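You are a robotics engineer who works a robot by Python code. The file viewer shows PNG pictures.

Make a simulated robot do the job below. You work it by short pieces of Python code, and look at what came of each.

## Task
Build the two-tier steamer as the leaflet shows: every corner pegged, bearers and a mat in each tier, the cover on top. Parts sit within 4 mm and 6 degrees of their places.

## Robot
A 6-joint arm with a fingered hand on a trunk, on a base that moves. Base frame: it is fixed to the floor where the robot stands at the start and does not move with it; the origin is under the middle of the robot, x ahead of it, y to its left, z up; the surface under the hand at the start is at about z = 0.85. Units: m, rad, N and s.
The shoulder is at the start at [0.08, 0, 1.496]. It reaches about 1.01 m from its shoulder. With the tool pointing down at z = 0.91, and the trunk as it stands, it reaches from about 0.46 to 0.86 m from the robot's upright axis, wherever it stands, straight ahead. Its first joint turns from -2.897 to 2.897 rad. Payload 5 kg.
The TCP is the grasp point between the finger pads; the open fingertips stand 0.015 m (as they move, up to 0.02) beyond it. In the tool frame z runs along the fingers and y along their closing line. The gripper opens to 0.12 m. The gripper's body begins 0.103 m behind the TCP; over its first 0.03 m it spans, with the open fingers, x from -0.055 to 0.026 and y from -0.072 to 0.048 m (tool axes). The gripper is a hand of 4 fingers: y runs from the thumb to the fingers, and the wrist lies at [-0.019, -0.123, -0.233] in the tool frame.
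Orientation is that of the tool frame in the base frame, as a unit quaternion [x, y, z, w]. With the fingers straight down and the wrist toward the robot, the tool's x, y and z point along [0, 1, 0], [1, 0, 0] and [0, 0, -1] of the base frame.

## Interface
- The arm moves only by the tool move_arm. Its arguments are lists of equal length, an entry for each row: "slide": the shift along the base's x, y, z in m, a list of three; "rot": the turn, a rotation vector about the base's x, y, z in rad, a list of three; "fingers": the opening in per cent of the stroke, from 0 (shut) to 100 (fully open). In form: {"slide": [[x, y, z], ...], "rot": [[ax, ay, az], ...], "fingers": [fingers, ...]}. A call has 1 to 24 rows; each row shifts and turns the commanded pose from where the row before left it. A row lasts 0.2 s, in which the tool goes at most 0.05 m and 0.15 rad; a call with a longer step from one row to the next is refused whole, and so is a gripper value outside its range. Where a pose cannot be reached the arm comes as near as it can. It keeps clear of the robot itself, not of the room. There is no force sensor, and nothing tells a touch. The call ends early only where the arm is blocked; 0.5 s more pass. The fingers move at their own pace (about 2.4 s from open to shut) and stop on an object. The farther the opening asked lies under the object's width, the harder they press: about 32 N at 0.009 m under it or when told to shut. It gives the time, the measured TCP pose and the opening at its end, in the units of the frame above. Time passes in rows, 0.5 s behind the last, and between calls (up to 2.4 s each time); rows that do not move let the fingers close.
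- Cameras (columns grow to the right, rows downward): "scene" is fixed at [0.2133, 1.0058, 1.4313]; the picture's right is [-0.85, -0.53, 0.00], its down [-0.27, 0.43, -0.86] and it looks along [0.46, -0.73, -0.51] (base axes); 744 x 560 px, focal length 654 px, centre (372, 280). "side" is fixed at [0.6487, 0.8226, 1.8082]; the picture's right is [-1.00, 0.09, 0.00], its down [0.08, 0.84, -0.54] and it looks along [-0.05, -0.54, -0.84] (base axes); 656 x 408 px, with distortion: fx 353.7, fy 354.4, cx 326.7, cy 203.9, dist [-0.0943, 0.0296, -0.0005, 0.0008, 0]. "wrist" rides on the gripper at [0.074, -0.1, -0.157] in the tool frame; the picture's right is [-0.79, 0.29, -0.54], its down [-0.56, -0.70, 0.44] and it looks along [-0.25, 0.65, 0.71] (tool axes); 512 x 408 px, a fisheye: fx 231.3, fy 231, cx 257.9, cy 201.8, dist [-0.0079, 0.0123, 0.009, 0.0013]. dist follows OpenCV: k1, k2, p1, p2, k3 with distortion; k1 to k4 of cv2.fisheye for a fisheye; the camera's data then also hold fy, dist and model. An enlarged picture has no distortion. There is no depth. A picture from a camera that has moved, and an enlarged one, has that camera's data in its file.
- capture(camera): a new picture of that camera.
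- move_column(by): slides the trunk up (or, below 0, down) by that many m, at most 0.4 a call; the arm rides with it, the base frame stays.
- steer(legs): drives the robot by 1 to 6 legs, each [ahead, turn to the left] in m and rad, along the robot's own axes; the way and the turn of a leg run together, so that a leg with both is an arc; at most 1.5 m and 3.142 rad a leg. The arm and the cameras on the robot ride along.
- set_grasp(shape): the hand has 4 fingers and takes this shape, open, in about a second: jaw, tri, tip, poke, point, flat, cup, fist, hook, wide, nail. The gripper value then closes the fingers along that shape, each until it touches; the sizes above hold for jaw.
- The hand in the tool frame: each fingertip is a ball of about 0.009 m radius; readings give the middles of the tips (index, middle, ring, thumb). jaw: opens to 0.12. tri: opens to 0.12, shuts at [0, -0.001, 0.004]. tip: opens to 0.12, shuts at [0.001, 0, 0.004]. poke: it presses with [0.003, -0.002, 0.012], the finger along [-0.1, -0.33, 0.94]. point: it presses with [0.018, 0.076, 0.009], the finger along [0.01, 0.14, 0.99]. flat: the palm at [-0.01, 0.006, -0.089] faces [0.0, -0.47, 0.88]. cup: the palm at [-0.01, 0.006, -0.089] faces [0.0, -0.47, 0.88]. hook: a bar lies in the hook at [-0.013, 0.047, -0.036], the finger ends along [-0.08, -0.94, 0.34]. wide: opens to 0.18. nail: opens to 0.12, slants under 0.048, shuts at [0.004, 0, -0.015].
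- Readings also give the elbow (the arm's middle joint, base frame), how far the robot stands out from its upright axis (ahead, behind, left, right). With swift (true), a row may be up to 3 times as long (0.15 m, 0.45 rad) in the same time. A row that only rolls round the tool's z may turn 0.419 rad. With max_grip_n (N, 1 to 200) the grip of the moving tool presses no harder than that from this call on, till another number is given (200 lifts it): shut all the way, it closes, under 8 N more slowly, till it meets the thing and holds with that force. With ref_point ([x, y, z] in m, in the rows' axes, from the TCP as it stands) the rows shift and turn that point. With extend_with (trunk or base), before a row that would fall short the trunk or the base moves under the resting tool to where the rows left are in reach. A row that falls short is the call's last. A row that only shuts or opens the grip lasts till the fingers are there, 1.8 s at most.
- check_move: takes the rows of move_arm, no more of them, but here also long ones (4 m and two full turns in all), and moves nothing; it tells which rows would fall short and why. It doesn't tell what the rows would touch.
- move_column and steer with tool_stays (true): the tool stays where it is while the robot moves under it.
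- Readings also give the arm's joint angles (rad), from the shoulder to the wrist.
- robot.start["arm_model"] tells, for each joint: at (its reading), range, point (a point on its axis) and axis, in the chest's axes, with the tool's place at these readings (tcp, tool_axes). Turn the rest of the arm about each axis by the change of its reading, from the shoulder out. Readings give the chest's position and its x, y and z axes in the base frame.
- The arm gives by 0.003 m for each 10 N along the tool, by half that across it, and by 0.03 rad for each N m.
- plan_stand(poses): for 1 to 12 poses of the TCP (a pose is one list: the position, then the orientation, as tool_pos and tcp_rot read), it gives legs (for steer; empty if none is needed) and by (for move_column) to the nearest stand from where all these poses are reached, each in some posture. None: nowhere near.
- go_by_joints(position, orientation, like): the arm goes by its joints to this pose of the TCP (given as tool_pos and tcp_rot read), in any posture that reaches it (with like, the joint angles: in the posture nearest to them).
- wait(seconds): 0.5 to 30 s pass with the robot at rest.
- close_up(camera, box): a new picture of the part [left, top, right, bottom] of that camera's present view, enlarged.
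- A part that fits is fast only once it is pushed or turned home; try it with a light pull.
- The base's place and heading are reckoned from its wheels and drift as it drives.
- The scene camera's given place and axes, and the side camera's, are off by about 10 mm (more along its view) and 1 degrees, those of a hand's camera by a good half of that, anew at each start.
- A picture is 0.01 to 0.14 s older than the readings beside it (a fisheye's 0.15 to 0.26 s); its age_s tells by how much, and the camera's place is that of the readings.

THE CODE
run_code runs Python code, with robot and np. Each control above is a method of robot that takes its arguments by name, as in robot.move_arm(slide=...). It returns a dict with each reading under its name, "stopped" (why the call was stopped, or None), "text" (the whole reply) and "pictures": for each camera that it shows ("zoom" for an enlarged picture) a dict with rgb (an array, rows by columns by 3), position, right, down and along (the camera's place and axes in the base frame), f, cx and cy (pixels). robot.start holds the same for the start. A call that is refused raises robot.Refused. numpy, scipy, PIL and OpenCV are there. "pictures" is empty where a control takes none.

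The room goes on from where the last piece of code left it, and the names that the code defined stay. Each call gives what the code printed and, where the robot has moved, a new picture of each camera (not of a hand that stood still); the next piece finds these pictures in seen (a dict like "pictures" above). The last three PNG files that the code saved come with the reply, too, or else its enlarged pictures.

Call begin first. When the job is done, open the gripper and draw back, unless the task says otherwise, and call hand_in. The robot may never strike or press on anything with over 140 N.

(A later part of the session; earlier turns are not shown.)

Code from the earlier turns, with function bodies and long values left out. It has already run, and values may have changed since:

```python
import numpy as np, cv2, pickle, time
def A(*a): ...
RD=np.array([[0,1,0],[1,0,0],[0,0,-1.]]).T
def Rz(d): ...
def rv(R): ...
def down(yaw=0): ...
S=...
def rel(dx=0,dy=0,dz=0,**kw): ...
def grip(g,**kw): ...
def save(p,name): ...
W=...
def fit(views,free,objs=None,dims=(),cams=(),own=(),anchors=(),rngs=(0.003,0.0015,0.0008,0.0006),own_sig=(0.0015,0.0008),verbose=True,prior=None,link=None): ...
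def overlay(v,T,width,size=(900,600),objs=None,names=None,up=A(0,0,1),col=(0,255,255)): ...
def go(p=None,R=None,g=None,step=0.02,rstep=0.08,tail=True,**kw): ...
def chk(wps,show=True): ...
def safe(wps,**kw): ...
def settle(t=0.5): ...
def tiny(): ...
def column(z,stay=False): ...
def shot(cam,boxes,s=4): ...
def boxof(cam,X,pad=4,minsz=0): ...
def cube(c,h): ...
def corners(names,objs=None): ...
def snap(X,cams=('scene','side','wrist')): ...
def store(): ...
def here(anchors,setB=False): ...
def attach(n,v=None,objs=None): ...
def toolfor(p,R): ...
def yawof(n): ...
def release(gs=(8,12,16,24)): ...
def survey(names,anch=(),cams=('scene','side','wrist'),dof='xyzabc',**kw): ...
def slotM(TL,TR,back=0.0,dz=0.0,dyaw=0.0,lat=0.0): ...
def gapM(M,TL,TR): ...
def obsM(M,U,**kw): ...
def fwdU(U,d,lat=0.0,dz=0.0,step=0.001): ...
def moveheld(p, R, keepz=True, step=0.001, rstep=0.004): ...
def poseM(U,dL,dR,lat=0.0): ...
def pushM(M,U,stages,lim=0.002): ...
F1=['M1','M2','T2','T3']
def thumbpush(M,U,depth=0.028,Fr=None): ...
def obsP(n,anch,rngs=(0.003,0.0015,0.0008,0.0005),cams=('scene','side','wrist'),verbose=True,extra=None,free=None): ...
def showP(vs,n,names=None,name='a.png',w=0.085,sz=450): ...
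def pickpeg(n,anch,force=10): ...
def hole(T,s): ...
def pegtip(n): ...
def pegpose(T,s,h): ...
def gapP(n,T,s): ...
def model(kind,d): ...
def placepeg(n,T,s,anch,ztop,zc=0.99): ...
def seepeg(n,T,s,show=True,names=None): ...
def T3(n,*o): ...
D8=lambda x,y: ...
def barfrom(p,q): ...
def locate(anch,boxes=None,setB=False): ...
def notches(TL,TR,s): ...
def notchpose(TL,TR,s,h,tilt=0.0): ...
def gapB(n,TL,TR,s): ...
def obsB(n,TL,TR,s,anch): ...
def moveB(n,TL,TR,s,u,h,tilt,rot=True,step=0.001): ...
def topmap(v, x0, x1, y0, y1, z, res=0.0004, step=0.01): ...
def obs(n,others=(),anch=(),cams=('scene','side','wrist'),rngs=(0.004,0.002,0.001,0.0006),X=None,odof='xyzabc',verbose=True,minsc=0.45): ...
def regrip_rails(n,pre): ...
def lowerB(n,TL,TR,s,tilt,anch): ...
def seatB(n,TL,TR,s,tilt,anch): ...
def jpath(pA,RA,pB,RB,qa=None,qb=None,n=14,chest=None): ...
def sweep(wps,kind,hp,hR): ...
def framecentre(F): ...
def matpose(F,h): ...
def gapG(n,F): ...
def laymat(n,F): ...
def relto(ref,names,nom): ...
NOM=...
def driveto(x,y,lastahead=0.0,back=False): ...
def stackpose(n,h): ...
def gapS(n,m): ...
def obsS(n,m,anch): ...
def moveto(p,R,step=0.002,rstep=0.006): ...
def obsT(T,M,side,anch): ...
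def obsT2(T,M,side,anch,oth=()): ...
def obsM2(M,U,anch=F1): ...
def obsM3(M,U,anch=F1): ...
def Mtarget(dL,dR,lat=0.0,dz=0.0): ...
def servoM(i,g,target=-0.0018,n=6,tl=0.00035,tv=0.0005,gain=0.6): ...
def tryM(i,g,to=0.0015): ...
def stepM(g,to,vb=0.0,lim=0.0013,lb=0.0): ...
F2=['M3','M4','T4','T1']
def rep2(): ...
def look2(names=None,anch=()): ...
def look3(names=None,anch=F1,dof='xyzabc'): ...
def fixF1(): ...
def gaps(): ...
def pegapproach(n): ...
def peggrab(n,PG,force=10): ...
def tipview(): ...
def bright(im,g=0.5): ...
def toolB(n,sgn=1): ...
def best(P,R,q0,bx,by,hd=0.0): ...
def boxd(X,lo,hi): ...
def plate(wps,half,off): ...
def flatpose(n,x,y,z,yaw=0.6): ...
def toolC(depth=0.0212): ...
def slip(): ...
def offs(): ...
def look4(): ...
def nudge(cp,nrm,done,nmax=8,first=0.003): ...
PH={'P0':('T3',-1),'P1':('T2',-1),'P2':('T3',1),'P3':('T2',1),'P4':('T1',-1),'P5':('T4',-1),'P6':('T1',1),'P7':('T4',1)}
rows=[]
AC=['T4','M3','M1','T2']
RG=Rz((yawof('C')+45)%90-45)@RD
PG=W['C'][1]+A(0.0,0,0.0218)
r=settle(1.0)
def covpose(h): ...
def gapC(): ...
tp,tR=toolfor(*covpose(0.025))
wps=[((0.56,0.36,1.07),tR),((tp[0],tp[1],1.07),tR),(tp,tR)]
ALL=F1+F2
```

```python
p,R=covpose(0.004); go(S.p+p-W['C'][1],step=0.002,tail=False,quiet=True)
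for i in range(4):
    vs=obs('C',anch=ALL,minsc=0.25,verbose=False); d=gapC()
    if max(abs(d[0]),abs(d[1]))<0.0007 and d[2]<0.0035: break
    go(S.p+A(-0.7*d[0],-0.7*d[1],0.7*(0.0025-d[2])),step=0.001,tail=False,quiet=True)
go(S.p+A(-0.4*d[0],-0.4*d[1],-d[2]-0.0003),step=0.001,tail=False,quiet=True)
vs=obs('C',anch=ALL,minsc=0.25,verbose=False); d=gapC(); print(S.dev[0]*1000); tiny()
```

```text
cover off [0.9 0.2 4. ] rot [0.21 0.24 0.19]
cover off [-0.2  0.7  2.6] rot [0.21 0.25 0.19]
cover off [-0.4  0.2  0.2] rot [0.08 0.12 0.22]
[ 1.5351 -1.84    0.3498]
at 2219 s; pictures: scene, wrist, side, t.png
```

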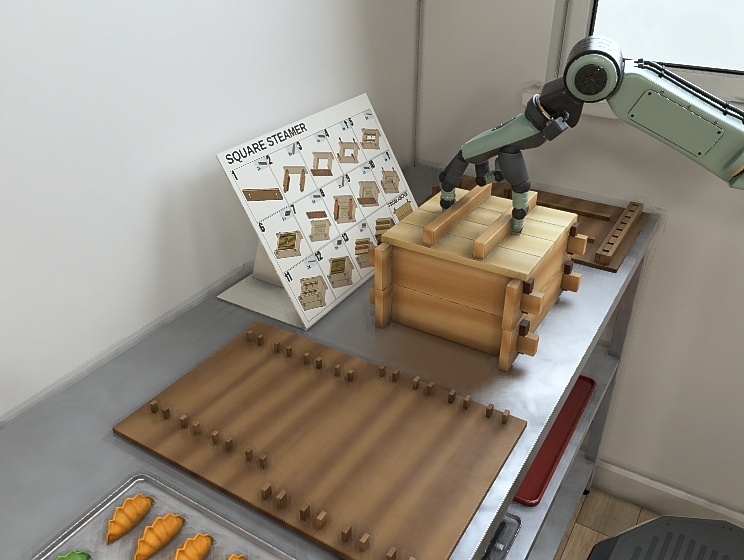

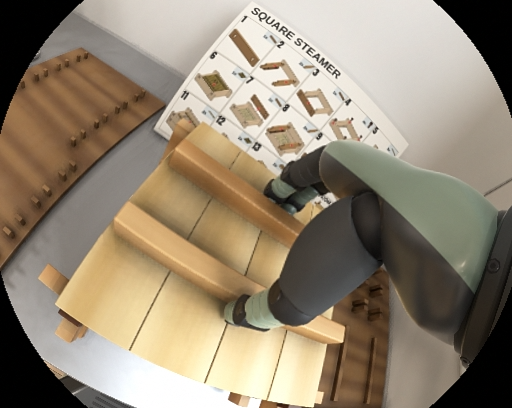

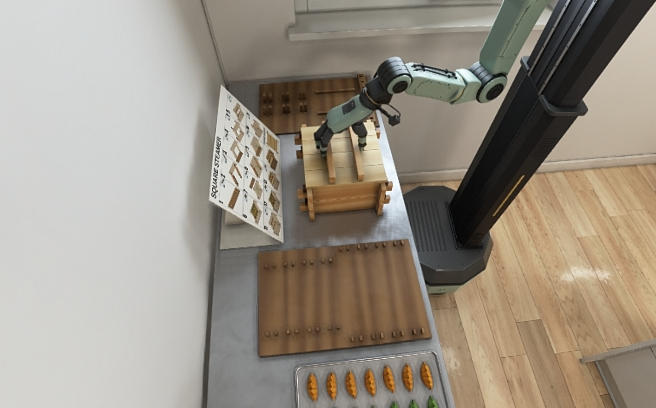

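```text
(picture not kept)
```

```python
release((76,82,96)); rel(dz=0.03,step=0.003,tail=False); rel(dz=0.06,step=0.01)
safe([((0.56,0.05,1.13),down(0)),((0.55,-0.14,1.12),down(0))])
settle(); vs=snap(corners(ALL+['C']),('scene','side','wrist'))
fr={n:'xyc' for n in ALL}; fr['C']='xyzabc'
fit(vs,fr,own=[2],own_sig=(0.004,0.003),rngs=(0.003,0.0015,0.0008,0.0006))
gapC(); relto('M1',['M2','T2','T3']+F2,NOM); NOM['C']=(-0.105,0,0.111); NOM['G2']=(-0.105,0,0.0594); NOM['G1']=(-0.105,0,-0.0106); relto('M1',['C','G1','G2'],NOM); gaps(); store()
save(np.hstack([overlay(v,A(0.542,0.133,0.94),0.36,(520,520),names=['C']+ALL)['rgb'] for v in vs]),'a.png')
```

```text
open 0.1135 [[0.0121, 0.0664, 0.0046], [-0.0116, 0.0669, 0.0048], [-0.0328, -0.0078, -0.0665], [0.0004, -0.068, 0.0032]]
 t=2224.0 p [0.5431 0.1345 1.0487] err mm [ 3.7 -0.5  1.5] rot err deg [ 0.1  -0.12 -0.11] w 0.1135 
 t=2226.6 p [0.5419 0.1341 1.1077] err mm [ 2.5 -0.9  0.5] rot err deg [ 0.1  -0.12 -0.11] w 0.1135 
 t=2230.9 p [ 0.5533 -0.1406  1.12  ] err mm [ 3.3 -0.6  0. ] rot err deg [ 0.24 -0.08 -0.3 ] w 0.1135 
M1 p(mm) [647.  134.1 884.3] ypr [90.62  0.    0.  ] | sc:53/58 si:44/52 wr:21/52 | sd [0.3 0.2 2. ]
M2 p(mm) [435.8 132.6 884.3] ypr [90.47  0.    0.  ] | sc:98/111 si:40/53 wr:7/8 | sd [0.1 0.2 0.6]
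T2 p(mm) [540.1 238.6 884.3] ypr [-179.48    0.      0.  ] | sc:93/109 si:89/116 | sd [0.1 0.1 0.8]
T3 p(mm) [541.5  28.1 884.3] ypr [0.43 0.   0.  ] | sc:39/39 si:12/27 wr:42/52 | sd [0.1 0.1 1. ]
M3 p(mm) [647.9 133.5 954.3] ypr [90.28  0.    0.  ] | sc:54/57 si:68/78 wr:31/64 | sd [0.1 0.1 0.6]
M4 p(mm) [437.6 131.7 954.3] ypr [90.18  0.    0.  ] | sc:89/95 si:61/68 wr:20/24 | sd [0.1 0.1 0.5]
T4 p(mm) [542.3 238.  954.3] ypr [-179.47    0.      0.  ] | sc:75/87 si:76/95 wr:1/6 | sd [0.1 0.1 0.9]
T1 p(mm) [543.3  27.4 954.3] ypr [0.55 0.   0.  ] | sc:25/39 si:40/49 wr:46/69 | sd [0.1 0.1 1. ]
C p(mm) [541.9 133.3 995.4] ypr [-179.37   -0.06   -0.08] | sc:242/323 si:183/327 wr:156/223 | sd [0.  0.1 0.1 0.5 0.7 0.5]
own 2 [ 0.05 -0.02  0.13] [-2.54 -0.33  0.14]
Traceback (most recent call last):
  File "code232", line 6, in <module>
    gapC(); relto('M1',['M2','T2','T3']+F2,NOM); NOM['C']=(-0.105,0,0.111); NOM['G2']=(-0.105,0,0.0594); NOM['G1']=(-0.105,0,-0.0106); relto('M1',['C','G1','G2'],NOM); gaps(); store()
    ~~~~^^
  File "code230", line 5, in gapC
    p,R=covpose(0); k,q,Q=W['C']; print('cover off',np.round((q-p)*1000,1),'rot',np.round(np.degrees(rv(Q@R.T)),2)); return q-p
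        ~~~~~~~^^^
  File "code230", line 3, in covpose
    return flatpose('C',c[0],c[1],0.9893+0.006+h,yaw=(y1+y2)/2)
  File "code202", line 2, in flatpose
    cur=S.R@S.held[2]; best=None
            ~~~~~~^^^
TypeError: 'NoneType' object is not subscriptable
at 2232 s; pictures: scene, wrist, side, 5115_zoom.png, 5116_zoom.png, 5117_zoom.png
```

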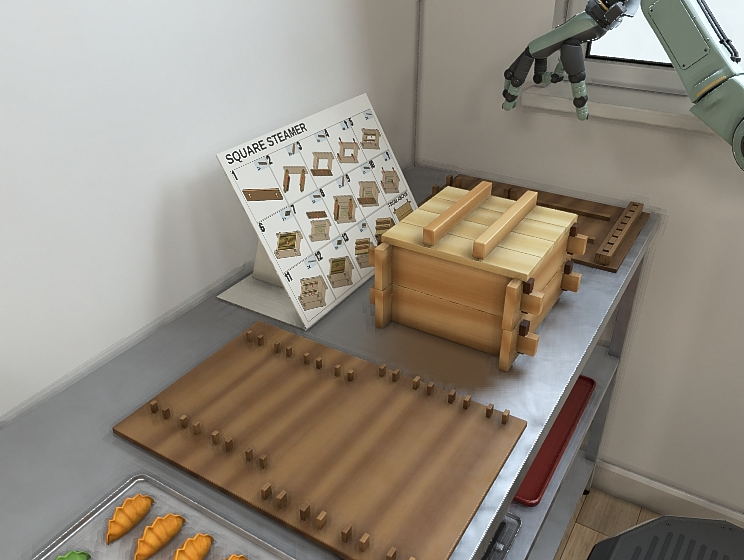

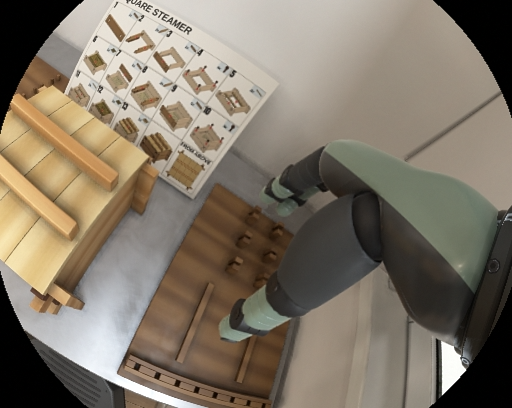

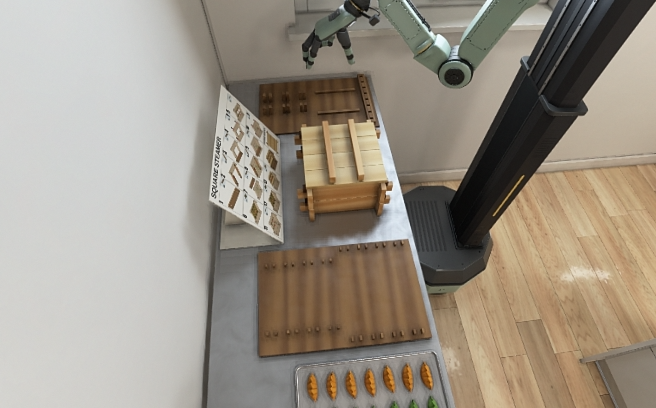

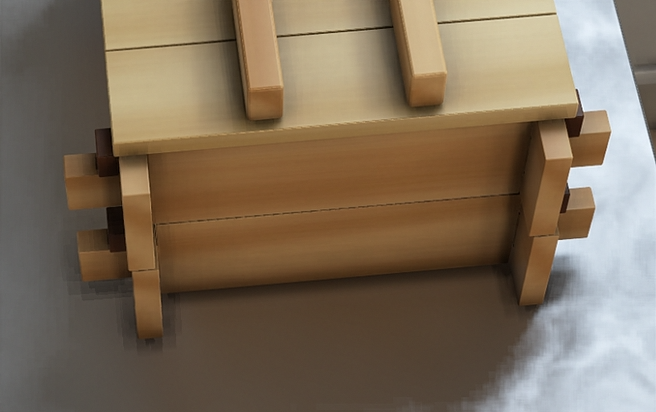

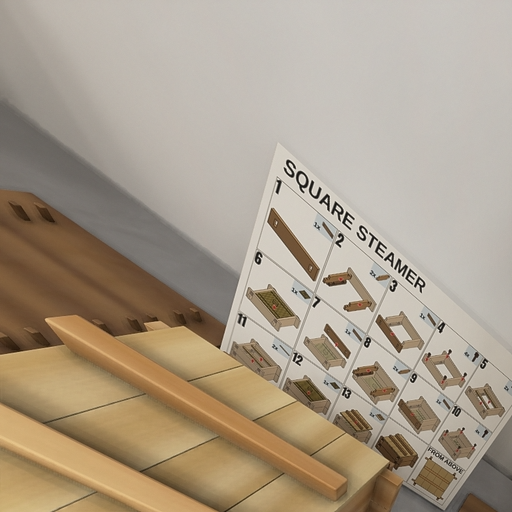

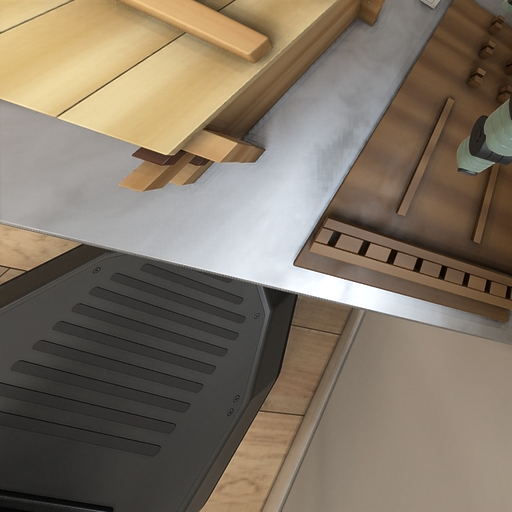

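```python
NOM.update({'C':(-0.105,0,0.111),'G2':(-0.105,0,0.0594)})
print('relative to the first board:'); relto('M1',['M2','T2','T3']+F2+['G2','C'],NOM)
for a,b in (('M3','M1'),('M4','M2'),('T4','T2'),('T1','T3')): print(a,'over',b,np.round((W[a][1]-W[b][1])[:2]*1000,1))
print('cover vs upper tier',np.round((W['C'][1]-framecentre(F2)[0])*1000,1),'vs lower tier',np.round((W['C'][1]-framecentre(F1)[0])*1000,1))
gaps(); store()
safe([((0.54,-0.16,1.13),down(0))]); r=settle(3.0)
vs=snap(corners(ALL+['C']),('scene','side'))
save(np.hstack([overlay(v,A(0.542,0.133,0.94),0.38,(650,650),names=[])['rgb'] for v in vs]),'a.png')
```

```text
relative to the first board:
  M2 off [-1.2  0.7  0. ] yaw -0.14
  T2 off [-0.8  0.6  0. ] yaw -0.09
  T3 off [-1.5  0.1  0. ] yaw -0.19
  M3 off [ 0.9 -0.6  0. ] yaw -0.34
  M4 off [ 0.6 -0.2  0. ] yaw -0.43
  T4 off [1.5 0.  0. ] yaw -0.09
  T1 off [ 0.3 -0.6  0. ] yaw -0.06
  G2 off [-0.9  0.2  0.2] yaw 0.16
  C off [-0.1  0.3  0.1] yaw 0.02
M3 over M1 [ 0.9 -0.6]
M4 over M2 [ 1.8 -0.9]
T4 over T2 [ 2.2 -0.6]
T1 over T3 [ 1.8 -0.7]
cover vs upper tier [-0.9  0.7 41.1] vs lower tier [  0.8  -0.  111.1]
gaps farL 0.1 farR 0.1 nearL 0.1 nearR 0.5 | M3 ends 1.8 0.1 lean 0.00 | M4 ends 2.5 1.1
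 t=2233.5 p [ 0.5431 -0.1609  1.1309] err mm [ 3.1 -0.9  0.9] rot err deg [ 0.24 -0.08 -0.3 ] w 0.1135
at 2237 s; pictures: scene, wrist, side, a.png
```

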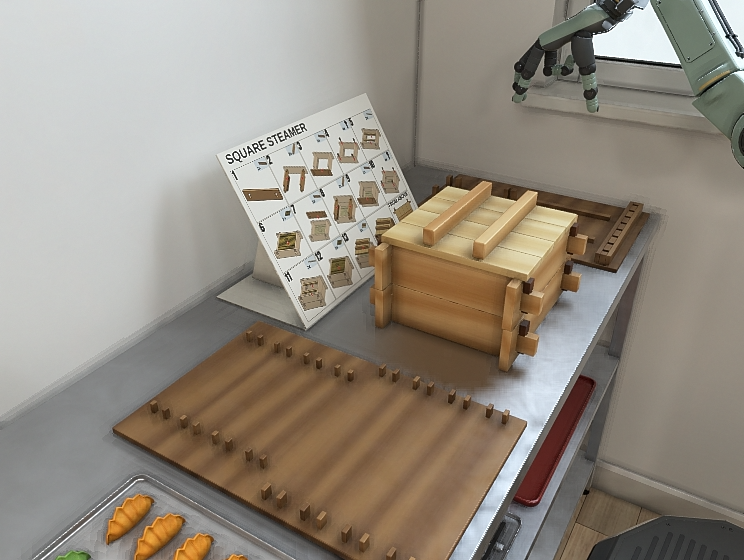

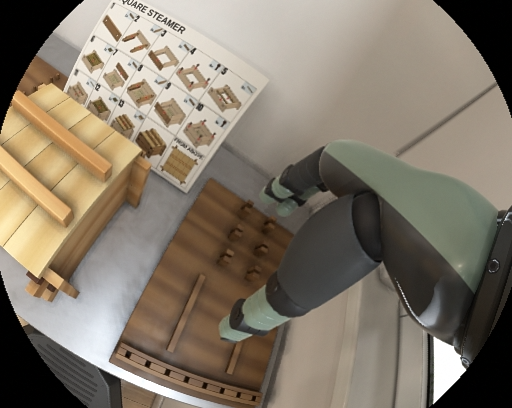

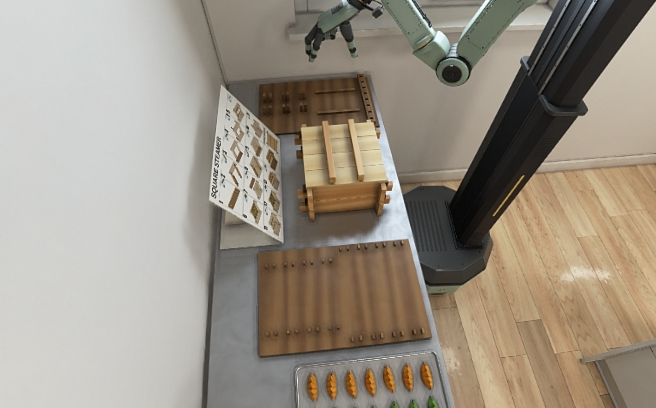

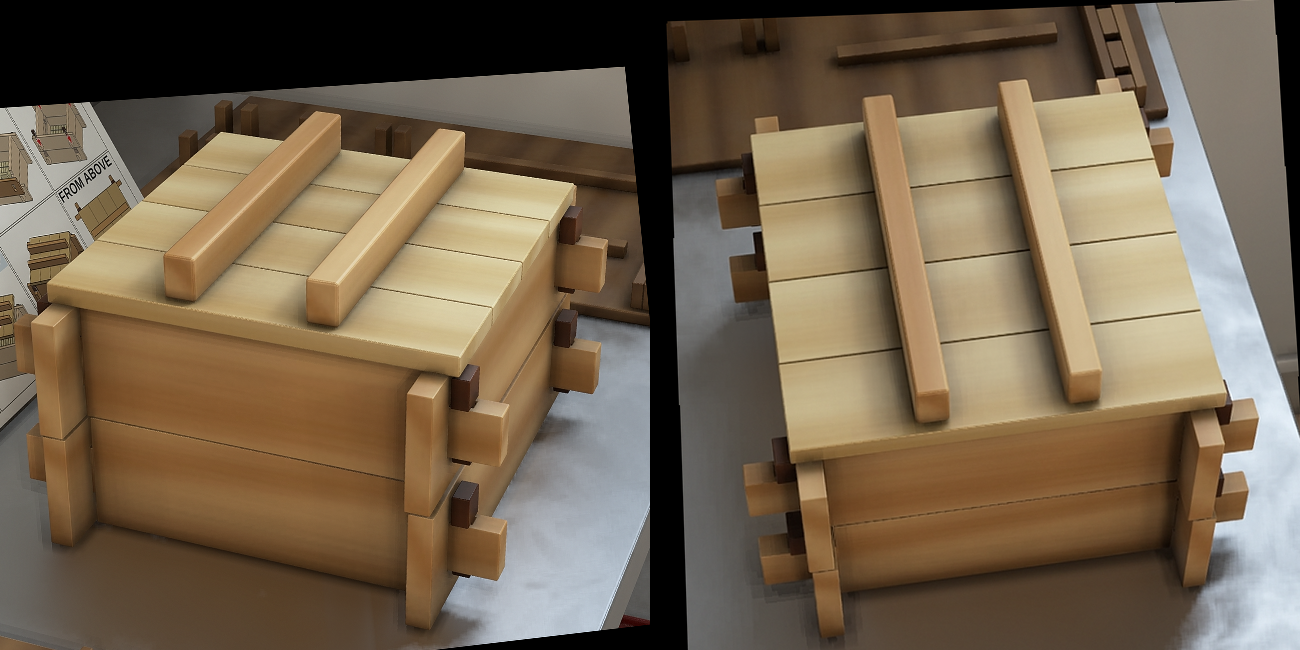

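Request:
hand_in()

```text
Handed in.
```

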